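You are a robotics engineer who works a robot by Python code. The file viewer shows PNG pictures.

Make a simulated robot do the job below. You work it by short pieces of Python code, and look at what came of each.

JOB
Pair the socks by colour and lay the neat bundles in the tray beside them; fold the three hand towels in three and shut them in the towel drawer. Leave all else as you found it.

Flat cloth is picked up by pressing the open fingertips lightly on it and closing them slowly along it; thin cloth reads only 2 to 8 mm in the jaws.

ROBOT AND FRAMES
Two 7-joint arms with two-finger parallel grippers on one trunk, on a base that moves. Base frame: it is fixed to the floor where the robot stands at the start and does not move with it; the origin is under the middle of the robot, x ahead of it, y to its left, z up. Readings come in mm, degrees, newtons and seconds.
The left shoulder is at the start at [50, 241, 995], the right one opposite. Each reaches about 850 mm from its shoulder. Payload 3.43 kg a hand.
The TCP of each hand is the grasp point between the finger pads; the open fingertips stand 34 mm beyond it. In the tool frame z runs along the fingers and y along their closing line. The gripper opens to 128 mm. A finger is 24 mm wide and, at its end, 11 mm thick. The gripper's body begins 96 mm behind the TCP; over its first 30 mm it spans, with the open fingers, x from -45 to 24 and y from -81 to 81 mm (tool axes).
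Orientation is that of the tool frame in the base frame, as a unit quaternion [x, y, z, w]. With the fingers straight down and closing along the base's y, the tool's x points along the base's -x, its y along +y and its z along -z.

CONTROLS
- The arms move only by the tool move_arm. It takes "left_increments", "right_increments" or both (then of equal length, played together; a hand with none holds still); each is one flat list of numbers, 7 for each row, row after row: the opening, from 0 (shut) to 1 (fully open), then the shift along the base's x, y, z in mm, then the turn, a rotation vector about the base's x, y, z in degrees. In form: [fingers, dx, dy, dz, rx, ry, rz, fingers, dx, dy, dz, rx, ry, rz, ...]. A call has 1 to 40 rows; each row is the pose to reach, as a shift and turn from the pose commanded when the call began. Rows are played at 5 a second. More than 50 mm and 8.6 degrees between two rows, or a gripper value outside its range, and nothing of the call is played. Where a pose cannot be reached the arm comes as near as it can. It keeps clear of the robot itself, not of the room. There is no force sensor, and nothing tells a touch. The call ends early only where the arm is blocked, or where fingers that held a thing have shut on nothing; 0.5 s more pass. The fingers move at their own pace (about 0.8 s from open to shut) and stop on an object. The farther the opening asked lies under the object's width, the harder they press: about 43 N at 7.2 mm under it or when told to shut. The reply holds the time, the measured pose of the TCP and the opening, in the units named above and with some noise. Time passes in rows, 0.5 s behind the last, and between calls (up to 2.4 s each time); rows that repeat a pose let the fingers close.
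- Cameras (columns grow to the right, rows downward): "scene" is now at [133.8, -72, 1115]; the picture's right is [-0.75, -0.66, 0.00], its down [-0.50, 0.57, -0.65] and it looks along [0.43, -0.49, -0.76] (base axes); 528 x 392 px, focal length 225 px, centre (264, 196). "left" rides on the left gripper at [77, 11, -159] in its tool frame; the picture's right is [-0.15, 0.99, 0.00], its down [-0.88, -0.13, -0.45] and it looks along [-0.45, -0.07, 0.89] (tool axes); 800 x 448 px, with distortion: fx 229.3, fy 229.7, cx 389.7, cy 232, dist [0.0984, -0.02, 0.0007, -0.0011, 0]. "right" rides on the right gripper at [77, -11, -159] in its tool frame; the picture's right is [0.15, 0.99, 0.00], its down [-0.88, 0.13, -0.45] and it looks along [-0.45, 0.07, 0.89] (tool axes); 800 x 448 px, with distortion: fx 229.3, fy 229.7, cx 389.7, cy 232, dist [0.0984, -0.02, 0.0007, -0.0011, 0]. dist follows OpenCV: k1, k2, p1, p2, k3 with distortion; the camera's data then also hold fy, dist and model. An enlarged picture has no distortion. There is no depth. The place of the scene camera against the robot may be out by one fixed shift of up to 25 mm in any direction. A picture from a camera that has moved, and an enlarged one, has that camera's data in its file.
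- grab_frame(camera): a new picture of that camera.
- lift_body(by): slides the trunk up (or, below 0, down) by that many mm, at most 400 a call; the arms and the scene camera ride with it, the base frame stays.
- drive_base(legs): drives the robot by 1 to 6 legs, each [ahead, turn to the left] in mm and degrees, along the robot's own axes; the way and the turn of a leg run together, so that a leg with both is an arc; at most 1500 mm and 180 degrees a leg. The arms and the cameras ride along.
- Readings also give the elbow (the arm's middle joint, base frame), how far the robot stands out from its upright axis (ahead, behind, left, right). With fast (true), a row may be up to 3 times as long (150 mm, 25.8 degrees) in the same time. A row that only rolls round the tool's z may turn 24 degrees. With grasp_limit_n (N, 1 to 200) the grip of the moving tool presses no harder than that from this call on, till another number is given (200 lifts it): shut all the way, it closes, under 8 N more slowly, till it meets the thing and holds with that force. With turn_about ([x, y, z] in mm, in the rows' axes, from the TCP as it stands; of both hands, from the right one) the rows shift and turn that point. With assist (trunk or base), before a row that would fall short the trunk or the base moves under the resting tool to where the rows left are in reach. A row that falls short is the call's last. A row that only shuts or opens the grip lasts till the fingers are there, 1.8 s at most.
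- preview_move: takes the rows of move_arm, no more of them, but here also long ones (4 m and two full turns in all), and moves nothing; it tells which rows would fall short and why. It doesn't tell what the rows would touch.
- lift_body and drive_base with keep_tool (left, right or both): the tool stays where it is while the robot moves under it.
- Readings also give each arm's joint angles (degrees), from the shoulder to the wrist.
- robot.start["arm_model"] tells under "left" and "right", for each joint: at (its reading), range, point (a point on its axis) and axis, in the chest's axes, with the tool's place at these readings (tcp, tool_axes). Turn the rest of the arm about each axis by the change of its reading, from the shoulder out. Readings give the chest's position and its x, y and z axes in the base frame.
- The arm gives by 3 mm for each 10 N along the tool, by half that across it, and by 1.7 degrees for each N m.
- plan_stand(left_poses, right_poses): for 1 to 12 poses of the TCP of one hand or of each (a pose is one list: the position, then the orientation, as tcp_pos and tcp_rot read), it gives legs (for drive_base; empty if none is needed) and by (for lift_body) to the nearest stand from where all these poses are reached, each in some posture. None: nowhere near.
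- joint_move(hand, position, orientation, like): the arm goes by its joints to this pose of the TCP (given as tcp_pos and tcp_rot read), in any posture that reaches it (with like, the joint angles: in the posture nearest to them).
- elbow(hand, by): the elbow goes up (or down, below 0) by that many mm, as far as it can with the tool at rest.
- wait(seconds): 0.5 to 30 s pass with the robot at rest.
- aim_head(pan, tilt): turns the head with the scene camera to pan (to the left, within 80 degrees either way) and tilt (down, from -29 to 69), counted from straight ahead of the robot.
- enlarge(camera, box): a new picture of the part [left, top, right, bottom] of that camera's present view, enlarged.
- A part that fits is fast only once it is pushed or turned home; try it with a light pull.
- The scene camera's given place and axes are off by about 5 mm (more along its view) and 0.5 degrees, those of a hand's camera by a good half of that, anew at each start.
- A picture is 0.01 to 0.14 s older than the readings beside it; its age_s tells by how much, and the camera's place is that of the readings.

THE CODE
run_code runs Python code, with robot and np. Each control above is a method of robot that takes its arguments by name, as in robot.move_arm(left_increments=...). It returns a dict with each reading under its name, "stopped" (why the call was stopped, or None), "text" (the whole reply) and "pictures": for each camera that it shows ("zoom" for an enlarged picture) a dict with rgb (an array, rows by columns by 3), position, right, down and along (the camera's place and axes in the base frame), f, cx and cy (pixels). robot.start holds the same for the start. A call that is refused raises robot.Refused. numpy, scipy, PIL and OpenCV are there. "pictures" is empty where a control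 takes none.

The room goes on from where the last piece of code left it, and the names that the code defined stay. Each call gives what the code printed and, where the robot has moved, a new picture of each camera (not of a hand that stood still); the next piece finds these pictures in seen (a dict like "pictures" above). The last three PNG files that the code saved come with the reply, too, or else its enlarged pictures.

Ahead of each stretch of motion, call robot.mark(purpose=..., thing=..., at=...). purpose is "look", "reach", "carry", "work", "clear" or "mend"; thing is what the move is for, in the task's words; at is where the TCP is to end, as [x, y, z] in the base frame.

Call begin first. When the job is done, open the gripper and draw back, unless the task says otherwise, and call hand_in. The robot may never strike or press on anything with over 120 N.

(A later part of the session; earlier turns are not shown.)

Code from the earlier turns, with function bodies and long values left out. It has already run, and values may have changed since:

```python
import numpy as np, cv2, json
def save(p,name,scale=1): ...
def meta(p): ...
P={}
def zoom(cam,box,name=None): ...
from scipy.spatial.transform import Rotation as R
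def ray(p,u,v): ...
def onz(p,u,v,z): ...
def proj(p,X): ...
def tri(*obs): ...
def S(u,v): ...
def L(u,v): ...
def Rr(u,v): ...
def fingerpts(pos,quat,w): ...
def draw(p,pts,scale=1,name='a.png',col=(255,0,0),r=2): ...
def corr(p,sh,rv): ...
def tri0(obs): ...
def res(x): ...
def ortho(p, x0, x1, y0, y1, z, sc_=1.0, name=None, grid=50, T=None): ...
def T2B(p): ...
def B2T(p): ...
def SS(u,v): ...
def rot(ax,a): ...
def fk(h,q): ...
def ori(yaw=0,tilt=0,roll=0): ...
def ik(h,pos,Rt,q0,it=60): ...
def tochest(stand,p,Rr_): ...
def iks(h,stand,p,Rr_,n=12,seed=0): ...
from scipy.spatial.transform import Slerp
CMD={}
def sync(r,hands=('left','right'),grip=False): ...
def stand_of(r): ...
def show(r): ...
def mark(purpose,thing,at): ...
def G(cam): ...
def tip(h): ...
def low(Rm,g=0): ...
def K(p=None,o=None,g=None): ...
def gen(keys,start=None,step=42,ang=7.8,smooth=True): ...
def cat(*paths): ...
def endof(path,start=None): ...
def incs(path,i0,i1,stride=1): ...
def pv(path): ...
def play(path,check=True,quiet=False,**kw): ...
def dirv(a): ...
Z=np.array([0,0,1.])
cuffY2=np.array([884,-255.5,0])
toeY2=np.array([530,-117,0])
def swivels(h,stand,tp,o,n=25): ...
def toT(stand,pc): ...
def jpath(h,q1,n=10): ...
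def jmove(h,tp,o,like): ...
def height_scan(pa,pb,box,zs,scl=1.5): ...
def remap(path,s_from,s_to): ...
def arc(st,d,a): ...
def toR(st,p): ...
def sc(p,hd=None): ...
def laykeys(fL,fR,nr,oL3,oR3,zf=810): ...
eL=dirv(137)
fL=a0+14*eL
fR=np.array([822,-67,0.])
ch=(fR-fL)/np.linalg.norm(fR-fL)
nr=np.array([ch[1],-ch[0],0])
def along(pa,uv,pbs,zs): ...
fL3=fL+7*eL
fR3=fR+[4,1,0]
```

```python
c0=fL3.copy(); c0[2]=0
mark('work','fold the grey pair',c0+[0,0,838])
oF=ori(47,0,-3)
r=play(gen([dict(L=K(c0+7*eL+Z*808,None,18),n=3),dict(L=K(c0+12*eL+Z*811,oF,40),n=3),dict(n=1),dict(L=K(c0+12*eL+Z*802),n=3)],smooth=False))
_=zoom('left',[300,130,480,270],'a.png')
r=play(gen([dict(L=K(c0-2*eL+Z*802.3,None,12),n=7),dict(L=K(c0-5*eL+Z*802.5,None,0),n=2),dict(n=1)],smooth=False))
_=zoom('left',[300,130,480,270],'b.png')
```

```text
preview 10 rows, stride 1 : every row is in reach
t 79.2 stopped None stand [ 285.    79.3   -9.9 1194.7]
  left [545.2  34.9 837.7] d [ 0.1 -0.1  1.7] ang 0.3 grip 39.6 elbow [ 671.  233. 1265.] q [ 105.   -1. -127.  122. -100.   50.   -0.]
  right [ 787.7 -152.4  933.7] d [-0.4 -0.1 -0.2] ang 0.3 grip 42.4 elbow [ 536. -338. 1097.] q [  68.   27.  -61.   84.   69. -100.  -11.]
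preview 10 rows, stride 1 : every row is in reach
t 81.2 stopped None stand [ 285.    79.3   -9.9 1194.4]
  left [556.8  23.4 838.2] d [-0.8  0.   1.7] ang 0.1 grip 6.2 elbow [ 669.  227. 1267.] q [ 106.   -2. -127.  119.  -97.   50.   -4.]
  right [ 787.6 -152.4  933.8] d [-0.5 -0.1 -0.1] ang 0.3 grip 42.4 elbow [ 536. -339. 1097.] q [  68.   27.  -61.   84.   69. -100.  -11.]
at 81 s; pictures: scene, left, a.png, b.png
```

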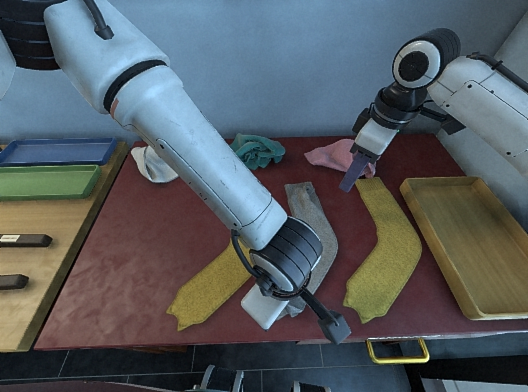

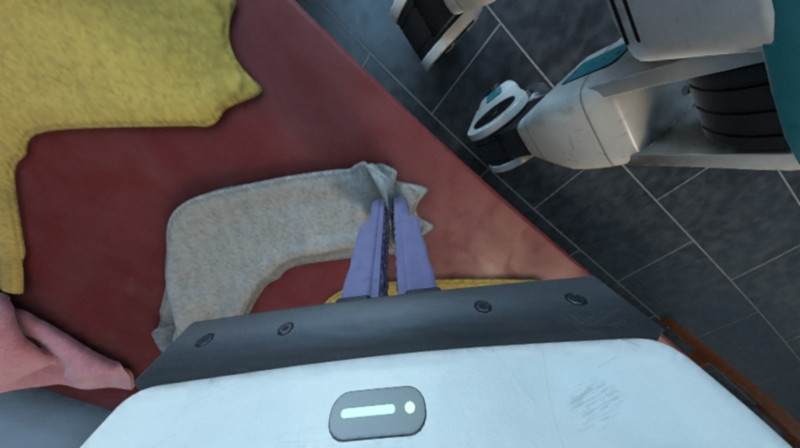

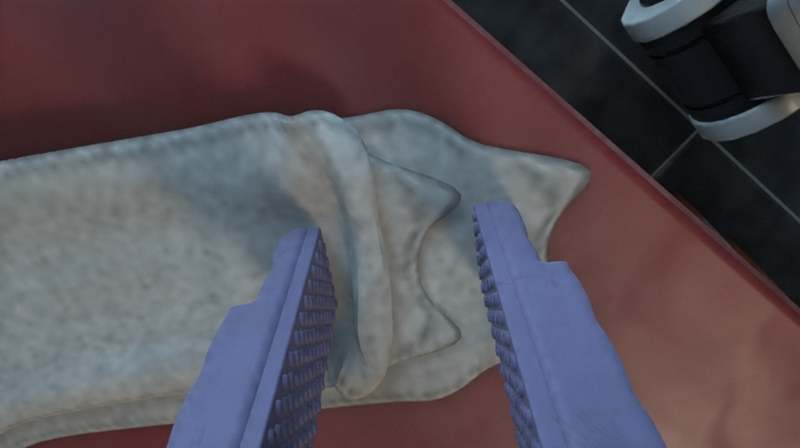

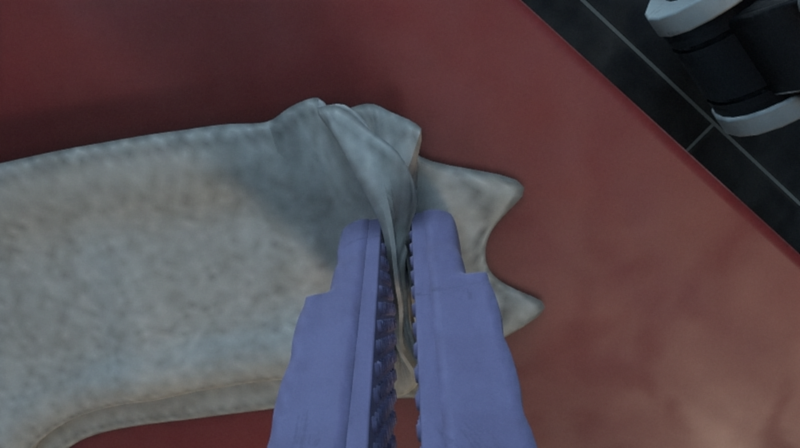

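```python
pA=tip('left'); pB=np.array([850,-59,818.])
mark('work','fold the grey pair',pB+[0,0,34])
def foldkeys(c,pA,pB,oA,oB,hmax,fr=(.12,.3,.5,.7,.88,1),hs=(.42,.8,1,.85,.42,0),n=3):
    sl=Slerp([0,1],R.concatenate([oA,oB]))
    return [{c:K(pA+(pB-pA)*f_+Z*hmax*h_,sl(f_)),'n':n} for f_,h_ in zip(fr,hs)]
ks=foldkeys('L',pA,pB,CMD['left'][1],ori(99,-9),108)
ks[1]['R']=K([720,-280,915],ori(70,3),44)
ks[0]['R']=K([755,-215,910],ori(60,4),44)
r=play(gen(ks))
_=zoom('right',[250,130,600,330],'a.png');_=zoom('left',[250,60,650,300],'b.png')
```

```text
preview 18 rows, stride 1 : every row is in reach
t 85.3 stopped None stand [ 285.    79.3   -9.9 1195.1]
  left [848.8 -54.6 851.7] d [-0.4 -0.9  0.1] ang 0.3 grip 5.8 elbow [ 673.  210. 1179.] q [  89.   -5. -117.   45.  -67.   62.  -26.]
  right [ 719.4 -282.   949.2] d [-0.  -0.4  0.2] ang 0.4 grip 42.4 elbow [ 453. -424. 1117.] q [  66.   49.  -58.   96.   78. -102.  -39.]
at 85 s; pictures: scene, right, left, a.png, b.png
```

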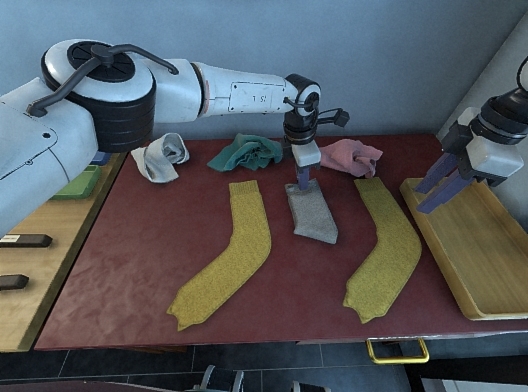

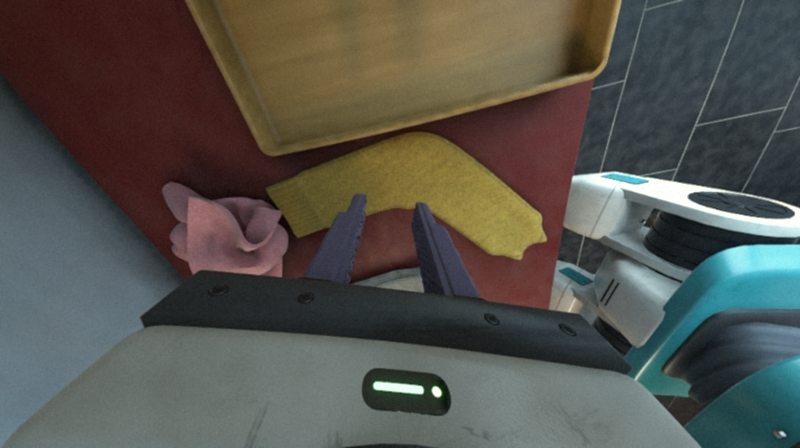

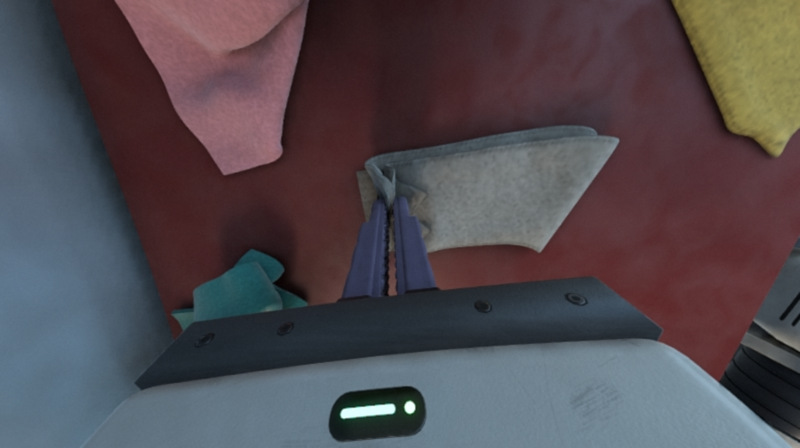

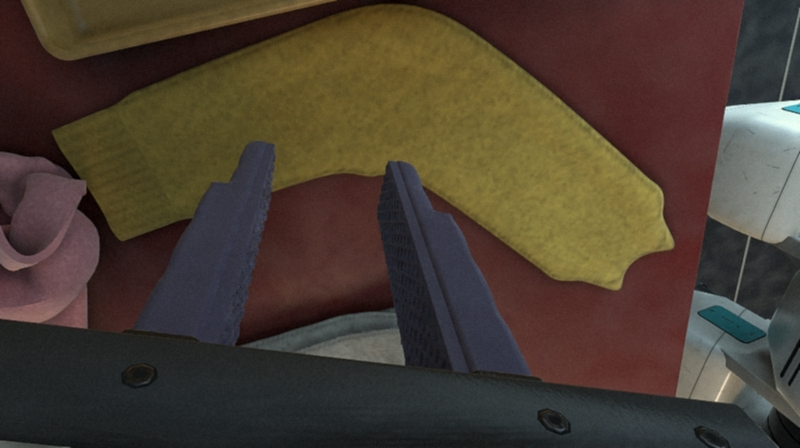

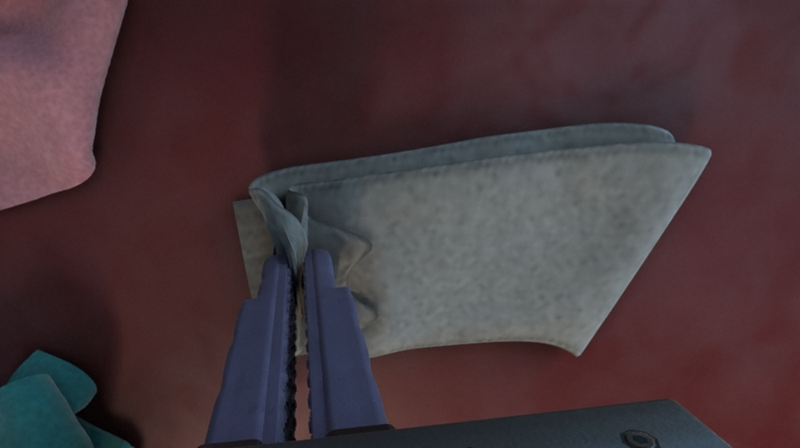

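```python
mark('clear','grey pair',[660,130,960])
p=tip('left')
r=play(gen([dict(L=K(p+[3,0,-2],None,22),n=3),dict(L=K(p+[6,3,40],None,26),n=3),dict(L=K([790,40,915],ori(80,-8),36),n=4),dict(L=K([660,130,925],ori(50,-5),40),n=5)]))
P['s11']=sc(zoom('scene',[270,170,360,260],'a.png')); _=ortho(P['s11'],620,920,-180,40,810,3,'b.png',T=T2B)
_=ortho(G('left'),620,920,-180,40,810,3,'c.png',T=T2B)
```

```text
preview 15 rows, stride 1 : every row is in reach
t 88.8 stopped None stand [ 285.    79.3   -9.9 1194.2]
  left [661.7 132.6 959.1] d [-0.2  0.3  0.2] ang 0.5 grip 39.8 elbow [ 643.  430. 1298.] q [ 115.   36. -118.  121.  -75.   65.  -44.]
  right [ 719.6 -282.1  949.1] d [ 0.2 -0.4  0.1] ang 0.5 grip 42.4 elbow [ 453. -424. 1116.] q [  66.   49.  -58.   96.   78. -102.  -39.]
at 89 s; pictures: scene, left, a.png, b.png, c.png
```

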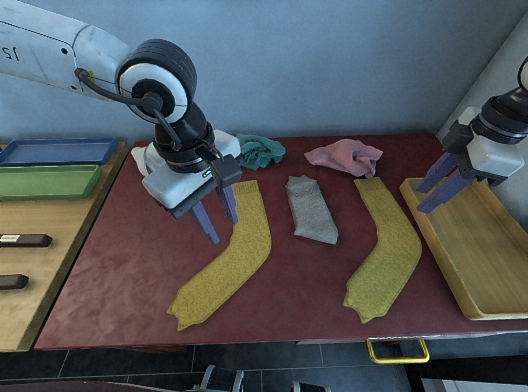

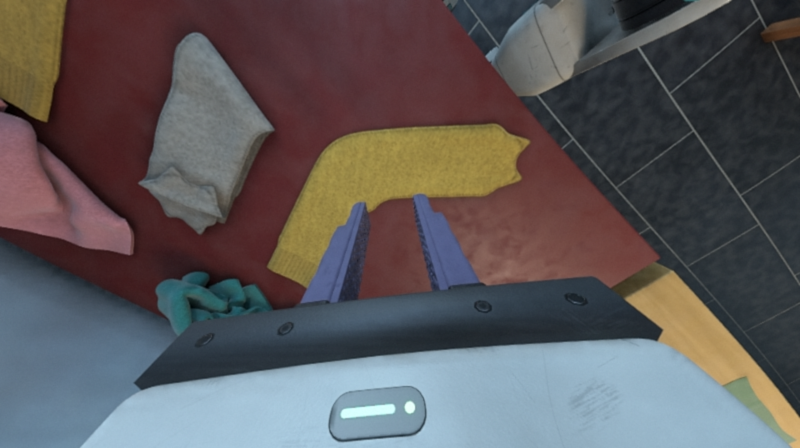

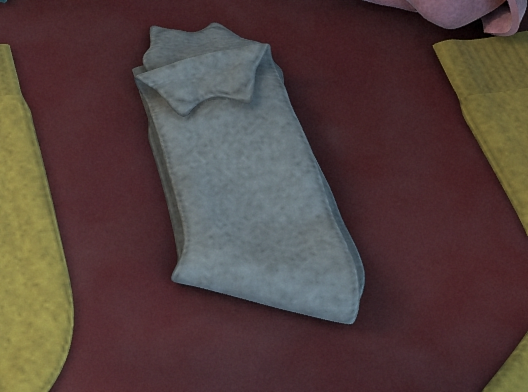

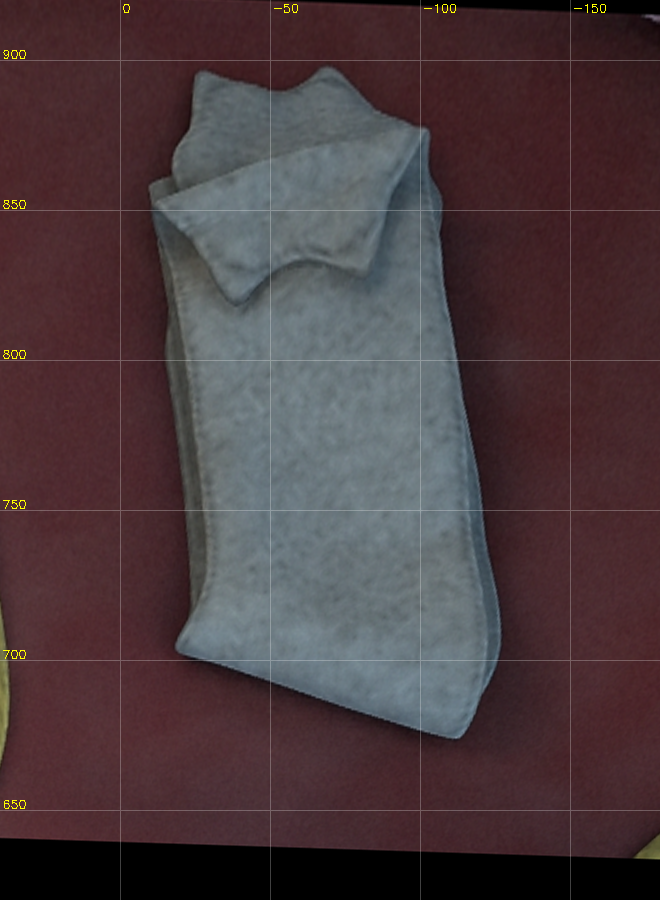

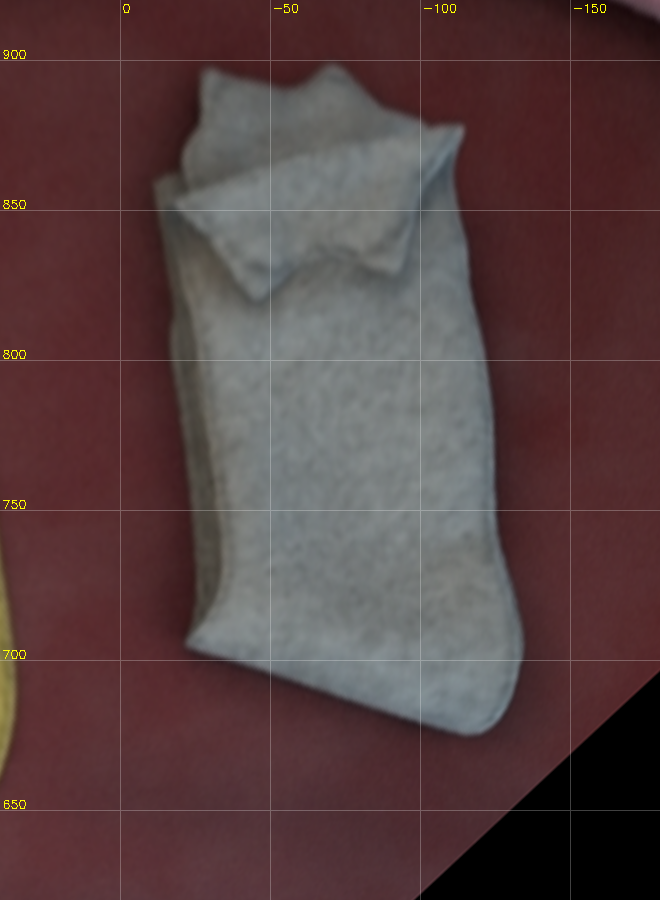

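```python
E=np.array([689,-69,0.]); nE=dirv(-17)
mark('reach','grey pair',E+32*nE+Z*839)
r=play(gen([dict(R=K(E+14*nE+[0,-30,870],ori(73,0,-7),44),L=K([650,175,925]),n=6),dict(R=K(E+14*nE+Z*825),n=2),dict(R=K(E+14*nE+Z*804.5),n=3)]))
_=zoom('right',[290,110,490,260],'a.png')
```

```text
preview 11 rows, stride 1 : every row is in reach
t 91.2 stopped None stand [ 285.    79.3   -9.9 1194.5]
  left [651.7 176.8 959.3] d [-0.2 -0.5  0.4] ang 0.2 grip 39.8 elbow [ 621.  475. 1291.] q [ 117.   45. -120.  127.  -77.   67.  -46.]
  right [698.1 -71.8 839.1] d [-0.4  0.1  0.9] ang 0.3 grip 42.4 elbow [ 521. -322. 1045.] q [ 58.  25. -75. 104.  55. -96. -10.]
at 91 s; pictures: scene, right, left, a.png
```

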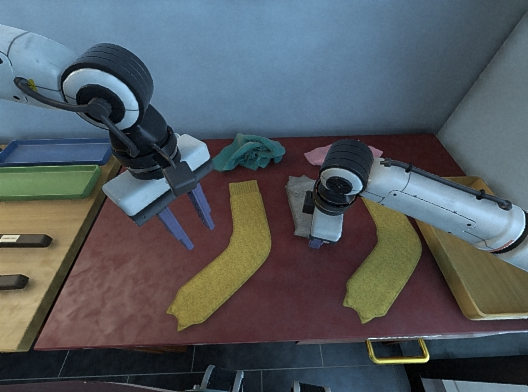

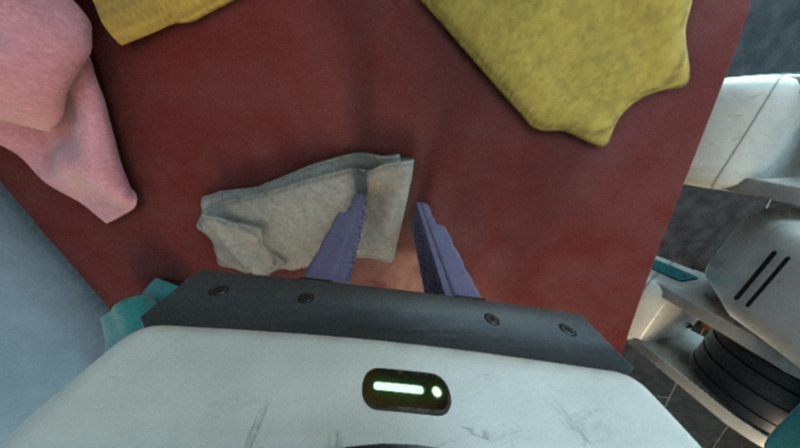

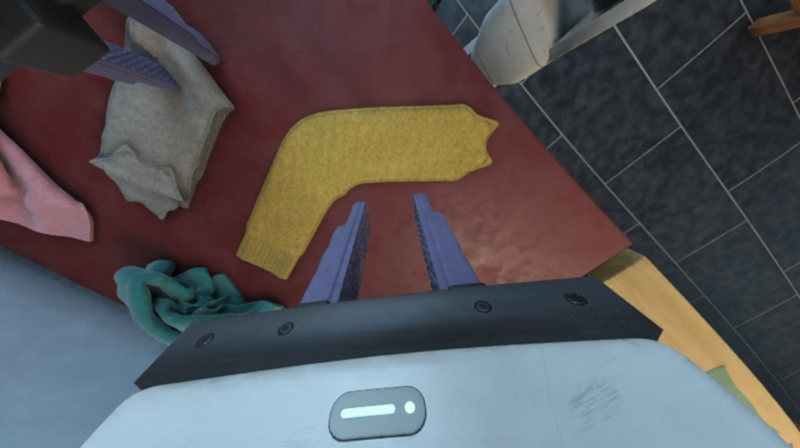

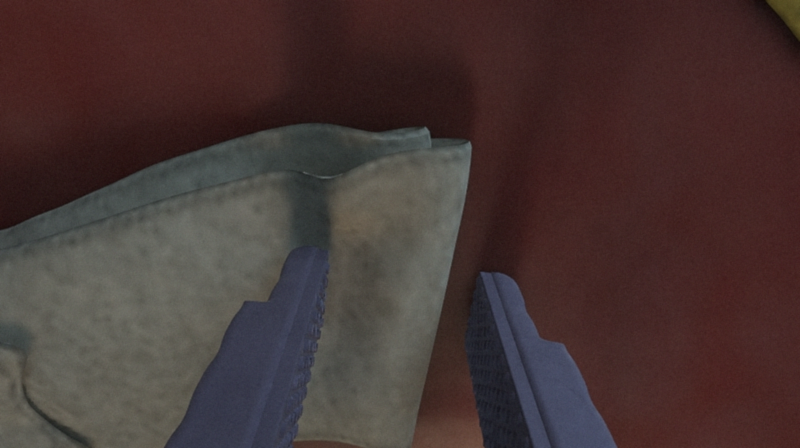

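```python
r=play(gen([dict(R=K(E+23*nE+Z*804.3,ori(73,0,-10),25),n=4),dict(R=K(E+29*nE+Z*804.3,ori(73,0,-13),13),n=3),dict(R=K(E+31*nE+Z*804.5,None,0),n=2),dict(n=1)],smooth=False))
_=zoom('right',[290,110,490,260],'a.png');_=zoom('left',[80,0,260,160],'b.png')
```

```text
preview 10 rows, stride 1 : every row is in reach
t 98.2 stopped None stand [ 285.    79.3   -9.9 1194.5]
  left [651.6 176.8 959.4] d [-0.4 -0.4  0.5] ang 0.2 grip 39.8 elbow [ 621.  475. 1291.] q [ 117.   45. -120.  127.  -77.   67.  -46.]
  right [711.3 -76.  839.2] d [-0.1 -0.2  1.6] ang 0.2 grip 7.2 elbow [ 519. -325. 1046.] q [ 58.  25. -76. 105.  49. -94.  -9.]
at 99 s; pictures: scene, right, a.png, b.png
```

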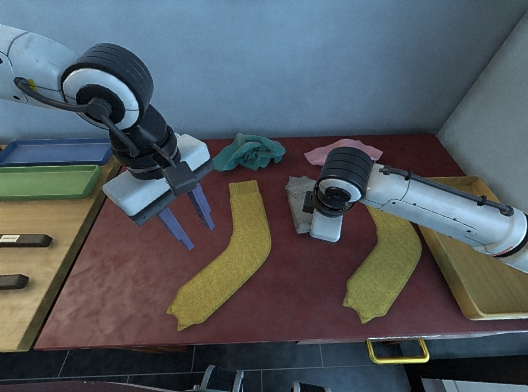

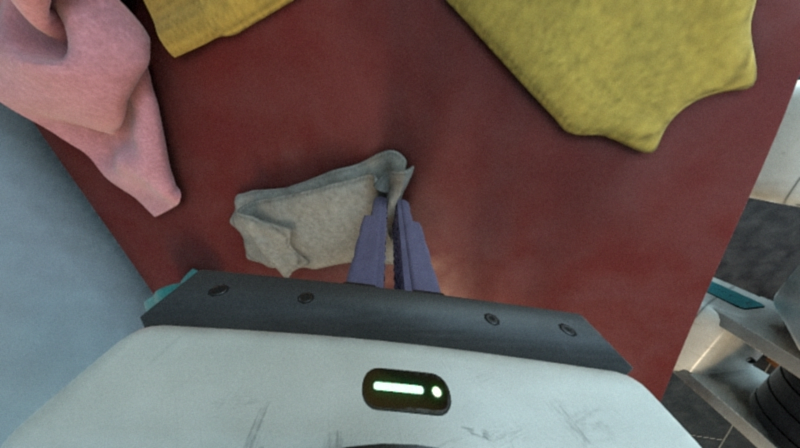

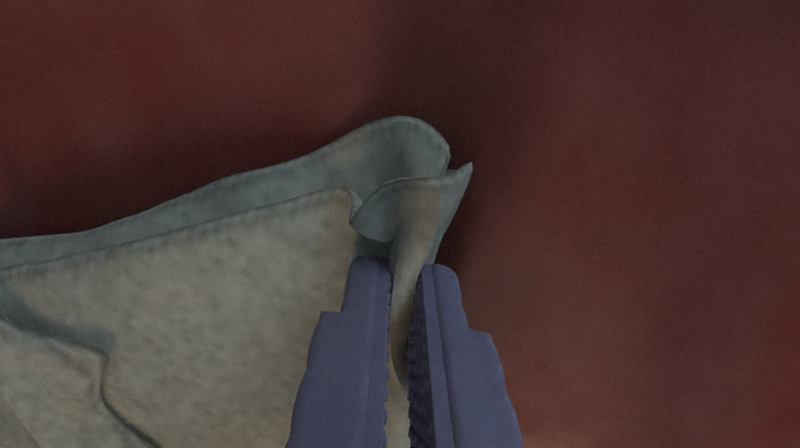

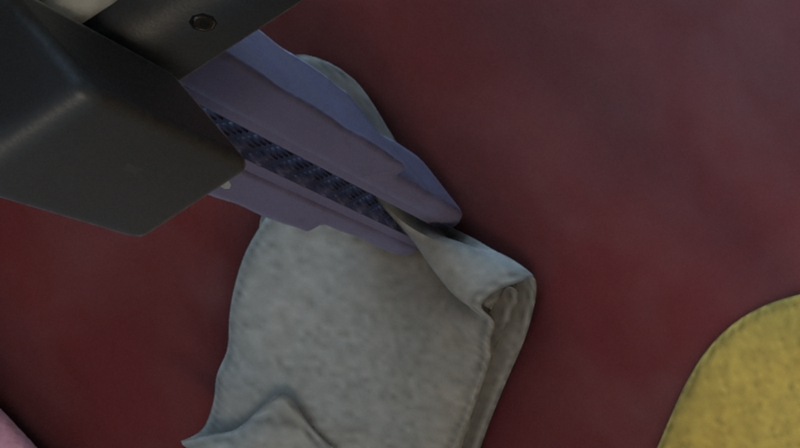

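```python
p=tip('right')
mark('carry','grey sock bundle',[740,-430,862])
path=gen([dict(R=K(p+[25,0,60],ori(78,-4,-13)),n=3),dict(R=K(p+[45,-10,160],ori(85,-10,-13)),n=4),dict(R=K([745,-170,1025],ori(90,-15,-13)),n=3),dict(R=K([705,-380,1030],ori(90,-16,-13)),n=6),dict(R=K([700,-430,1005],ori(90,-16,-10)),n=3)])
r=play(path)
_=zoom('right',[250,110,530,300],'a.png');_=zoom('scene',[380,130,528,300],'b.png')
```

```text
preview 19 rows, stride 1 : every row is in reach
t 103.0 stopped None stand [ 285.1   79.3   -9.9 1194.4]
  left [651.7 176.7 959.3] d [-0.2 -0.6  0.4] ang 0.2 grip 39.8 elbow [ 620.  474. 1292.] q [ 117.   45. -121.  127.  -77.   67.  -47.]
  right [ 693.7 -421.7 1037.2] d [-0.4 -0.9  0. ] ang 0.4 grip 7.0 elbow [ 376. -469. 1215.] q [ 99.  68. -89. 104.  77. -95. -68.]
at 103 s; pictures: scene, right, a.png, b.png
```

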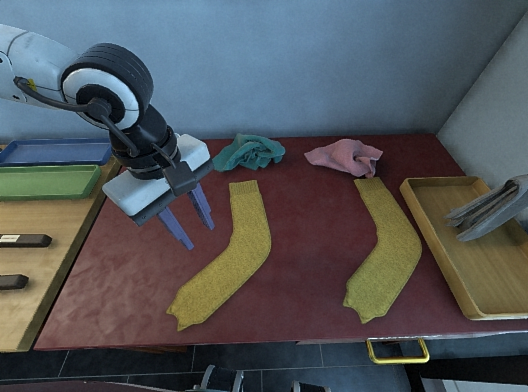

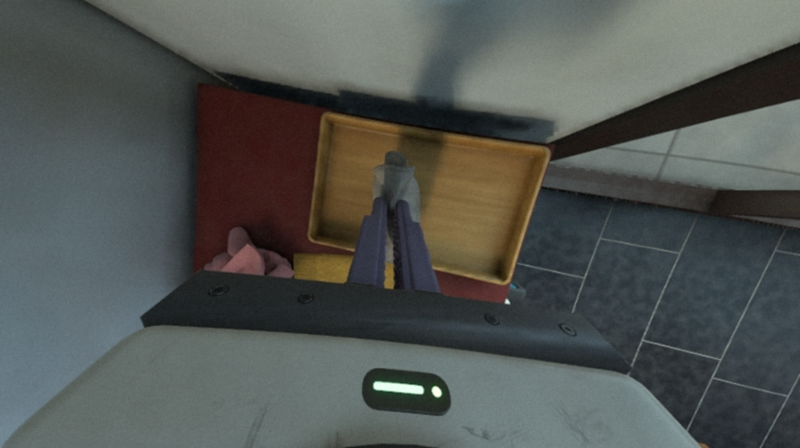

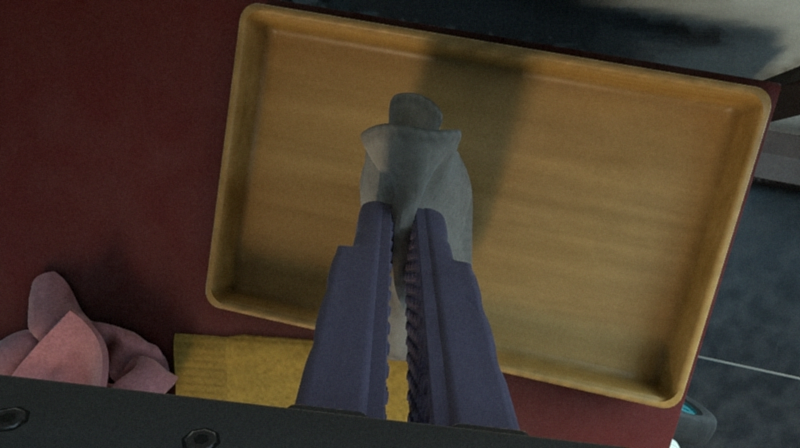

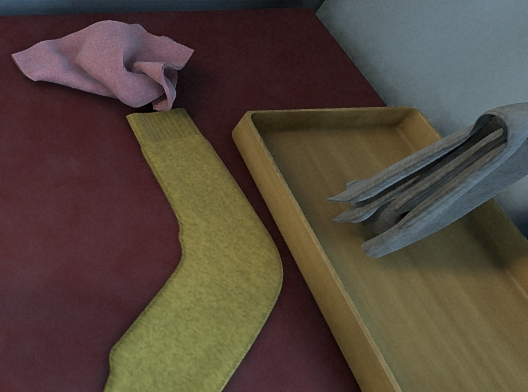

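```python
def ribbon(u0,v0,ztouch):
    pts=[(8,-12,90,-16,-6),(32,-42,90,-16,0),(60,-70,90,-16,0),(90,-98,92,-15,-4),(92,-124,100,-12,-14),(72,-146,110,-8,-26),(48,-160,114,-5,-34)]
    return [dict(R=K([u0+a_,v0,ztouch+b_],ori(y_,t_,r_)),n=3) for a_,b_,y_,t_,r_ in pts]
mark('carry','grey sock bundle',[735,-430,860])
r=play(gen(ribbon(702,-430,992)))
_=zoom('right',[250,90,530,300],'a.png');_=zoom('scene',[400,160,500,260],'b.png')
```

```text
preview 21 rows, stride 1 : every row is in reach
t 108.2 stopped None stand [ 285.    79.3   -9.9 1195.3]
  left [651.9 176.7 959.2] d [-0.  -0.5  0.3] ang 0.2 grip 39.8 elbow [ 620.  474. 1292.] q [ 117.   45. -121.  127.  -77.   67.  -46.]
  right [ 731.4 -435.8  860.4] d [-0.2 -0.3  0.3] ang 0.3 grip 7.0 elbow [ 323. -477. 1163.] q [  68.   77.  -89.   91.   96.  -36. -117.]
at 109 s; pictures: scene, right, a.png, b.png
```

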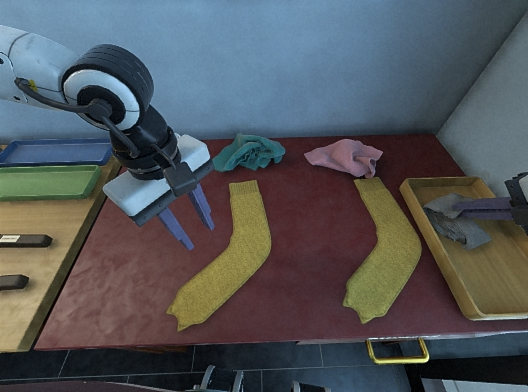

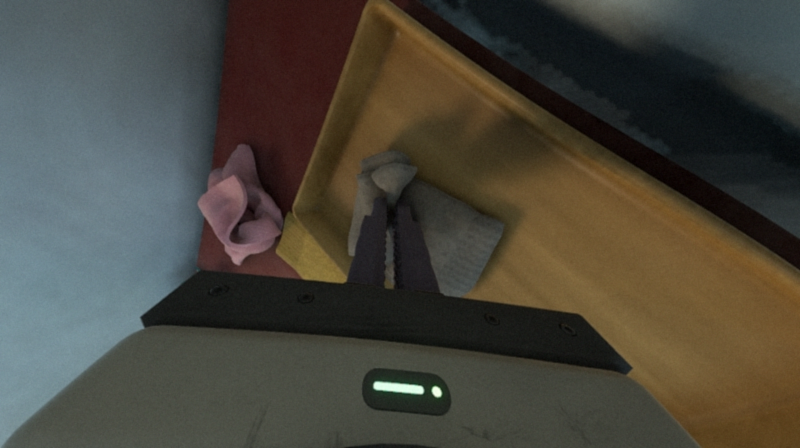

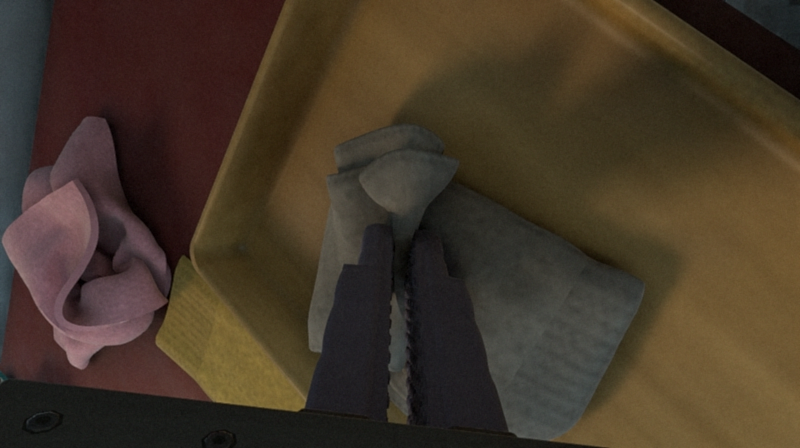

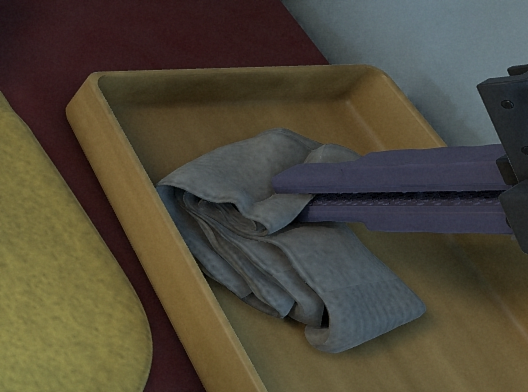

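```python
_=ortho(sc(zoom('scene',[400,160,520,280])),600,880,-560,-310,812,3,'a.png',T=T2B)
_=ortho(zoom('right',[300,90,560,310]),600,880,-560,-310,812,3,'b.png',T=T2B)
```

```text
at 112 s; pictures: a.png, b.png
```

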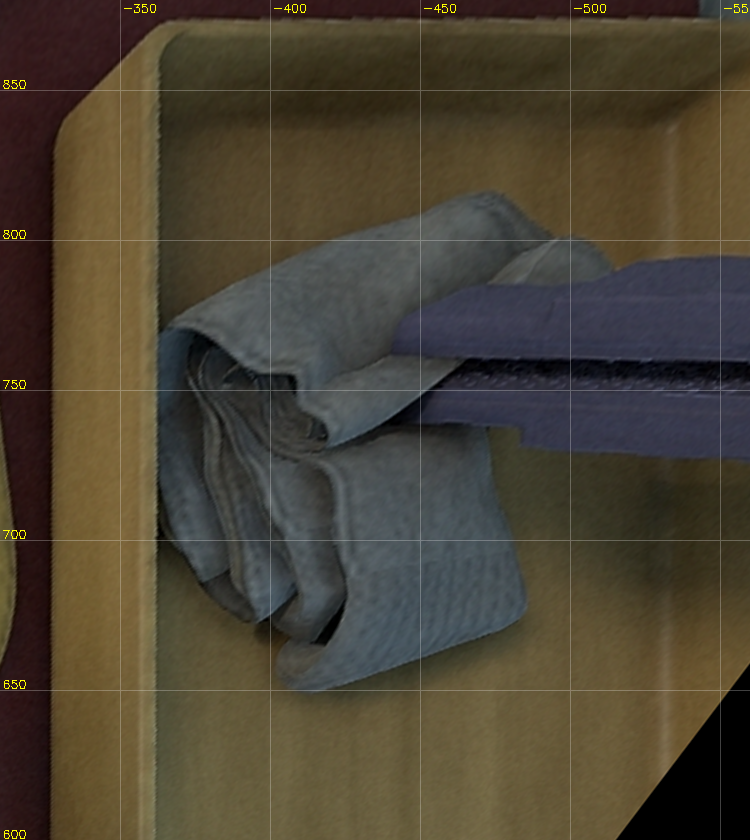

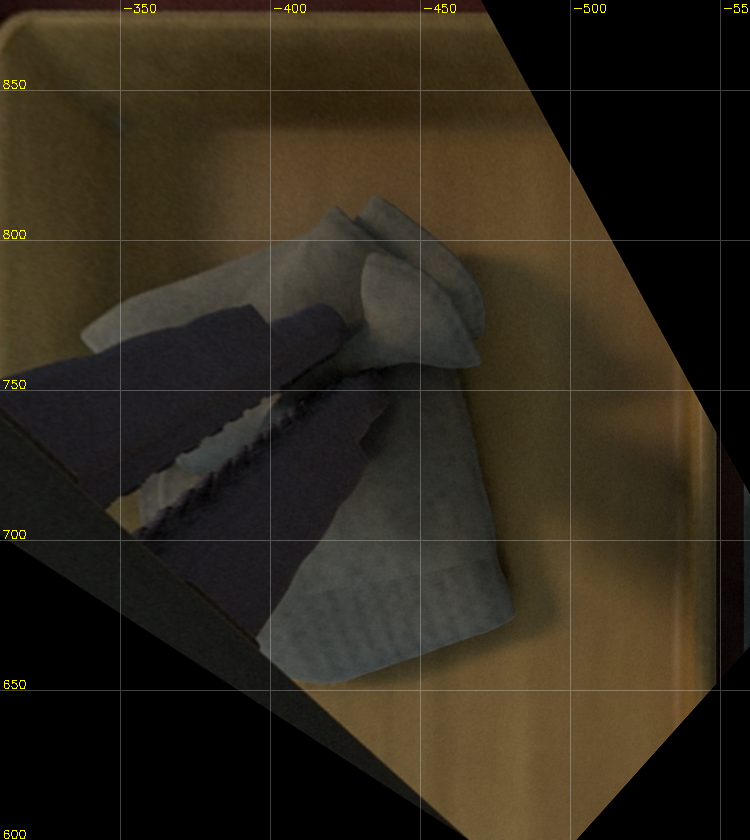

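```python
mark('work','fold the grey bundle',[690,-445,856])
r=play(gen([dict(R=K([735,-433,846],ori(118,-5,-36)),n=2),dict(R=K([716,-436,842],ori(122,-5,-40)),n=2),dict(R=K([708,-437,826],ori(124,-5,-42)),n=3)]))
_=zoom('right',[250,90,530,300],'a.png');_=zoom('scene',[400,160,500,260],'b.png')
```

```text
preview 7 rows, stride 1 : every row is in reach
t 113.8 stopped None stand [ 285.    79.3   -9.9 1195.3]
  left [651.6 176.9 959.2] d [-0.3 -0.4  0.3] ang 0.2 grip 39.8 elbow [ 620.  474. 1292.] q [ 117.   45. -121.  127.  -77.   67.  -46.]
  right [ 688.1 -448.7  853.1] d [ 0.2 -0.8  1.9] ang 0.3 grip 6.8 elbow [ 287. -479. 1168.] q [  58.   84.  -86.   88.  132.  -33. -163.]
at 114 s; pictures: scene, right, a.png, b.png
```

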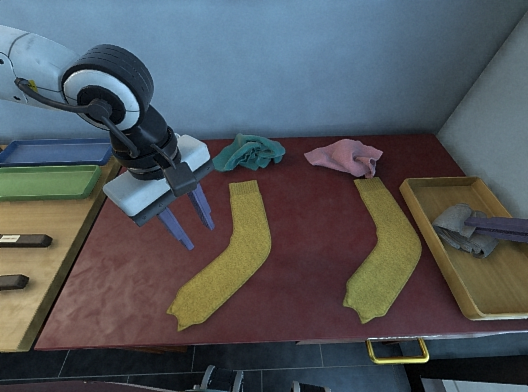

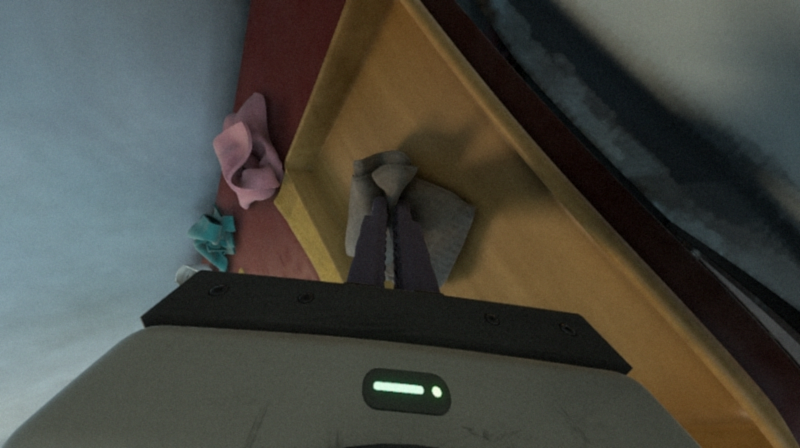

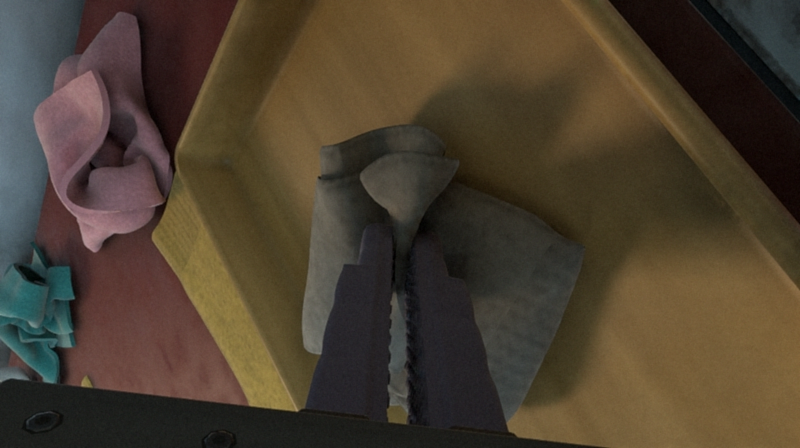

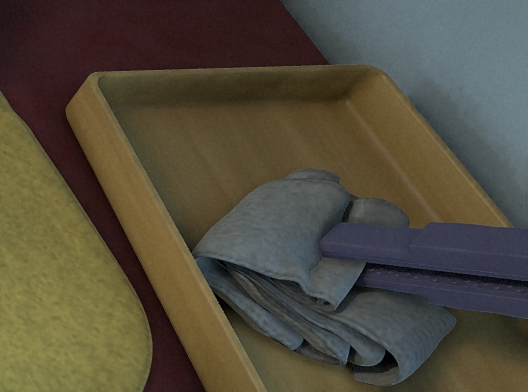

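```python
p=tip('right'); o=CMD['right'][1]; zt=o.apply([0,0,1]); yt=o.apply([0,1,0]); print(zt,yt)
mark('clear','grey sock bundle',[680,-370,950])
up_=yt if yt[2]>0 else -yt
r=play(gen([dict(R=K(p+up_*7+Z*1.5,None,20),n=3),dict(R=K(p+up_*7-zt*22+[-8,-4,0]),n=3),dict(R=K(p-zt*55+[-15,-5,5]),n=2),dict(R=K([690,-360,920],ori(100,-3,-15),36),n=6)]))
_=zoom('right',[200,0,560,260],'a.png');_=zoom('scene',[400,160,500,260],'b.png')
```

```text
[ 0.6  0.3 -0.7] [-0.6 -0.5 -0.7]
preview 14 rows, stride 1 : every row is in reach
t 117.0 stopped None stand [ 285.    79.3   -9.9 1195.2]
  left [651.5 177.2 958.8] d [-0.4 -0.  -0.1] ang 0.2 grip 39.8 elbow [ 620.  474. 1292.] q [ 117.   45. -121.  127.  -77.   67.  -47.]
  right [ 681.1 -360.7  953.6] d [ 0.1 -0.9  0.8] ang 0.3 grip 36.0 elbow [ 342. -475. 1169.] q [ 72.  74. -71. 111.  79. -79. -73.]
at 117 s; pictures: scene, right, a.png, b.png
```

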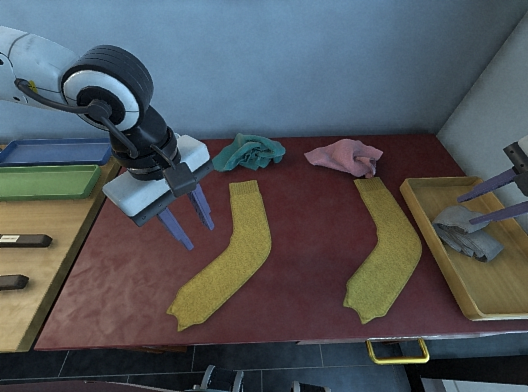

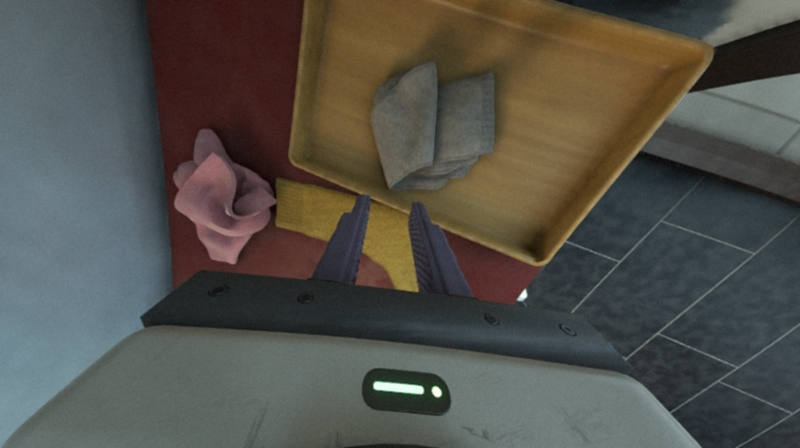

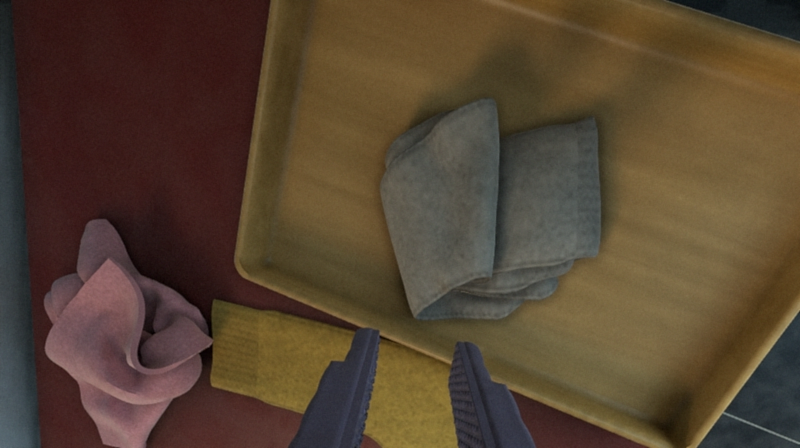

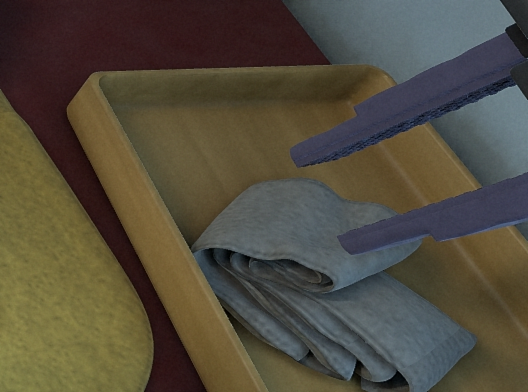

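```python
eY=dirv(135); notchY2=toeY2-10*eY
gL=notchY2-11*eY; gR=cuffY2-27*dirv(6)
oL=ori(45,-16,-2.7); oR=ori(6,10)
mark('reach','yellow sock',gR+[0,0,838])
path=gen([dict(R=K(gR+[-30,-10,900],oR,46),L=K(gL+[30,90,890],oL,38),n=8),dict(R=K(gR+[-5,0,835]),L=K(gL+[0,0,830]),n=5)])
pv(cat(path,gen([dict(R=K(gR+Z*803),L=K(gL+Z*803),n=2),dict(R=K(gR+[0,50,900]),L=K(gL+[8,42,900]),n=2),dict(R=K(gR+[-10,300,940],ori(6,20)),L=K(gL+[-10,290,940]),n=2),dict(R=K(gR+[0,365,808],ori(6,20)),L=K(gL+[8,350,808]),n=2)],start=endof(path))))
r=play(path)
P['l9']=G('left');P['r10']=G('right')
_=ortho(P['l9'],480,720,-340,-60,803,3,'a.png',T=T2B);_=ortho(P['r10'],680,920,-360,-150,803,3,'b.png',T=T2B)
```

```text
preview 38 rows, stride 1 : left hand would fall short: row 32, 33, 34, 35, 36 (row 32: joint 4 at its end (1 is at the shoulder); short by 16.0 mm and 0.0 degrees; another posture of the arm reaches the last pose; with assist the robot looks for a place from which the rows are in reach)
preview 18 rows, stride 1 : every row is in reach
t 121.1 stopped None stand [ 285.    79.3   -9.9 1195.6]
  left [ 550.1 -124.8  862.1] d [-0.3 -0.7 -0.5] ang 0.1 grip 39.8 elbow [ 665.  190. 1215.] q [  95.   -8. -114.   94.  -81.   49.  -27.]
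  right [ 846.3 -258.9  868.2] d [-0.   0.  -0.3] ang 0.2 grip 45.0 elbow [ 522. -362. 1107.] q [ 70.  32. -72.  68.  69. -80.  17.]
at 121 s; pictures: scene, right, left, a.png, b.png
```

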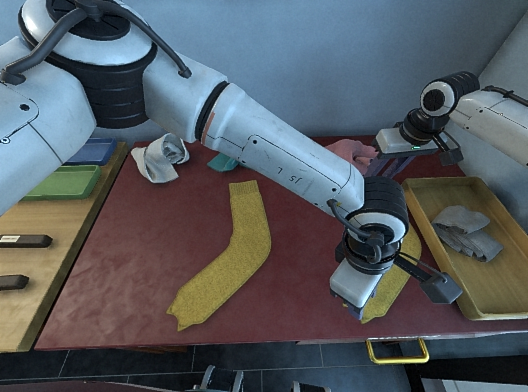

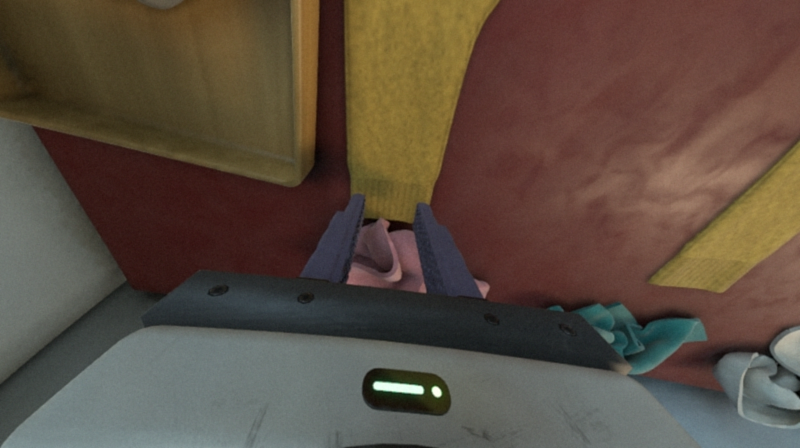

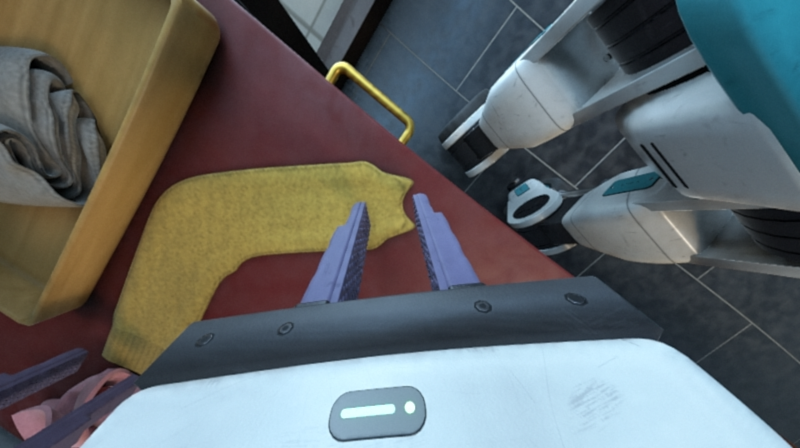

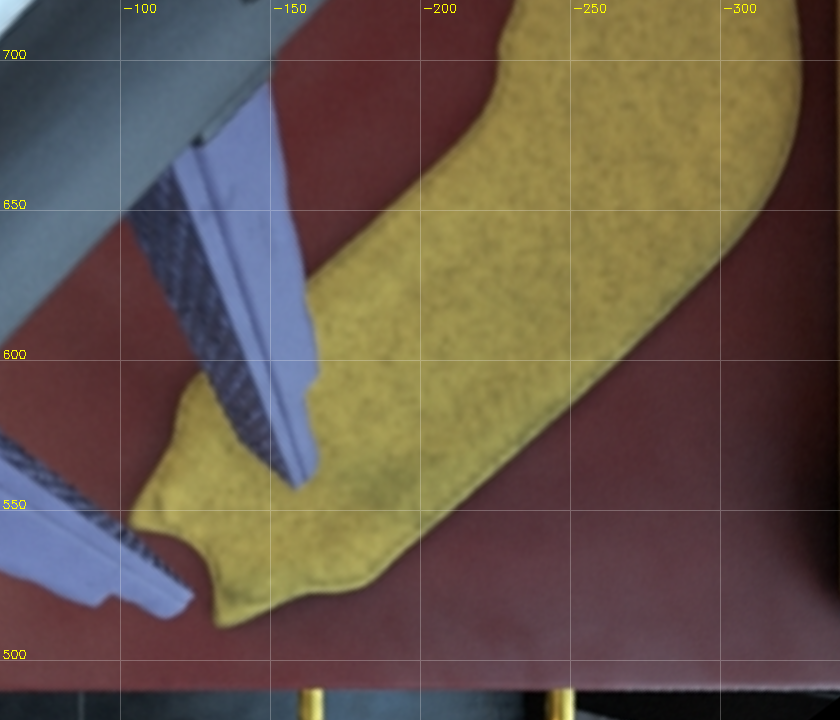

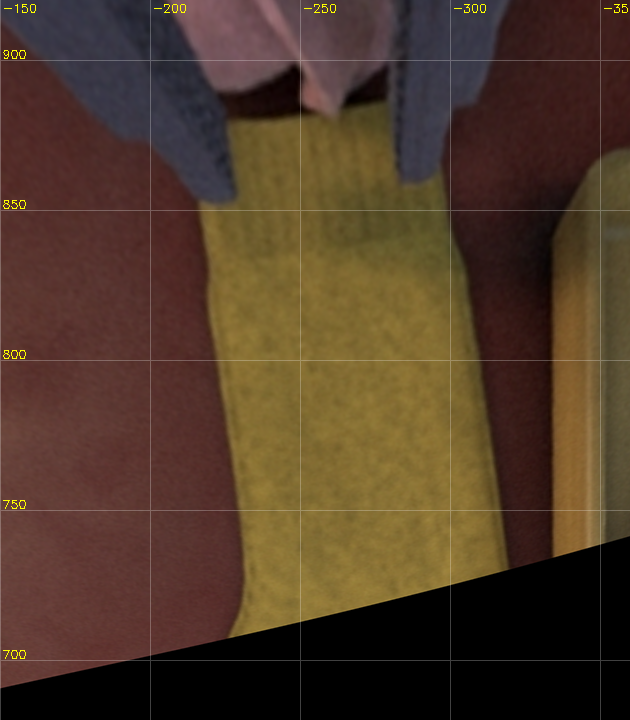

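```python
gL=np.array([537,-126,0.])-12*eY
r=play(gen([dict(L=K(gL+Z*812),R=K(gR+Z*812),n=2),dict(L=K(gL+Z*802.3),R=K(gR+Z*802.3),n=3)]))
_=zoom('left',[310,130,480,270],'c.png')
pL2=gL-18*eY+Z*802.3; pR2=gR+Z*802.3
r=play(gen([dict(L=K(gL-14*eY+Z*802.3,None,12),R=K(g=13),n=7),dict(L=K(pL2,None,0),R=K(g=0),n=2),dict(n=1)],smooth=False))
_=zoom('left',[310,130,480,270],'a.png');_=zoom('right',[290,110,490,260],'b.png')
```

```text
preview 5 rows, stride 1 : every row is in reach
t 122.4 stopped None stand [ 285.    79.3   -9.9 1195.7]
  left [ 550.6 -127.1  837.1] d [-0.4 -0.4  2.2] ang 0.2 grip 39.8 elbow [ 664.  185. 1198.] q [  92.  -10. -116.   92.  -83.   48.  -28.]
  right [ 851.7 -259.3  836.5] d [ 0.4 -0.3  0.7] ang 0.1 grip 45.0 elbow [ 525. -351. 1094.] q [ 67.  30. -72.  63.  67. -77.  15.]
preview 10 rows, stride 1 : every row is in reach
t 124.6 stopped None stand [ 285.    79.3   -9.9 1195.6]
  left [ 562.8 -139.9  837.6] d [-0.9 -0.4  2.7] ang 0.3 grip 2.2 elbow [ 661.  180. 1192.] q [  91.  -11. -115.   87.  -81.   49.  -31.]
  right [ 850.8 -259.3  836.5] d [-0.5 -0.4  0.7] ang 0.2 grip 4.0 elbow [ 524. -353. 1094.] q [ 67.  30. -72.  64.  67. -77.  15.]
at 125 s; pictures: scene, right, left, c.png, a.png, b.png
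```

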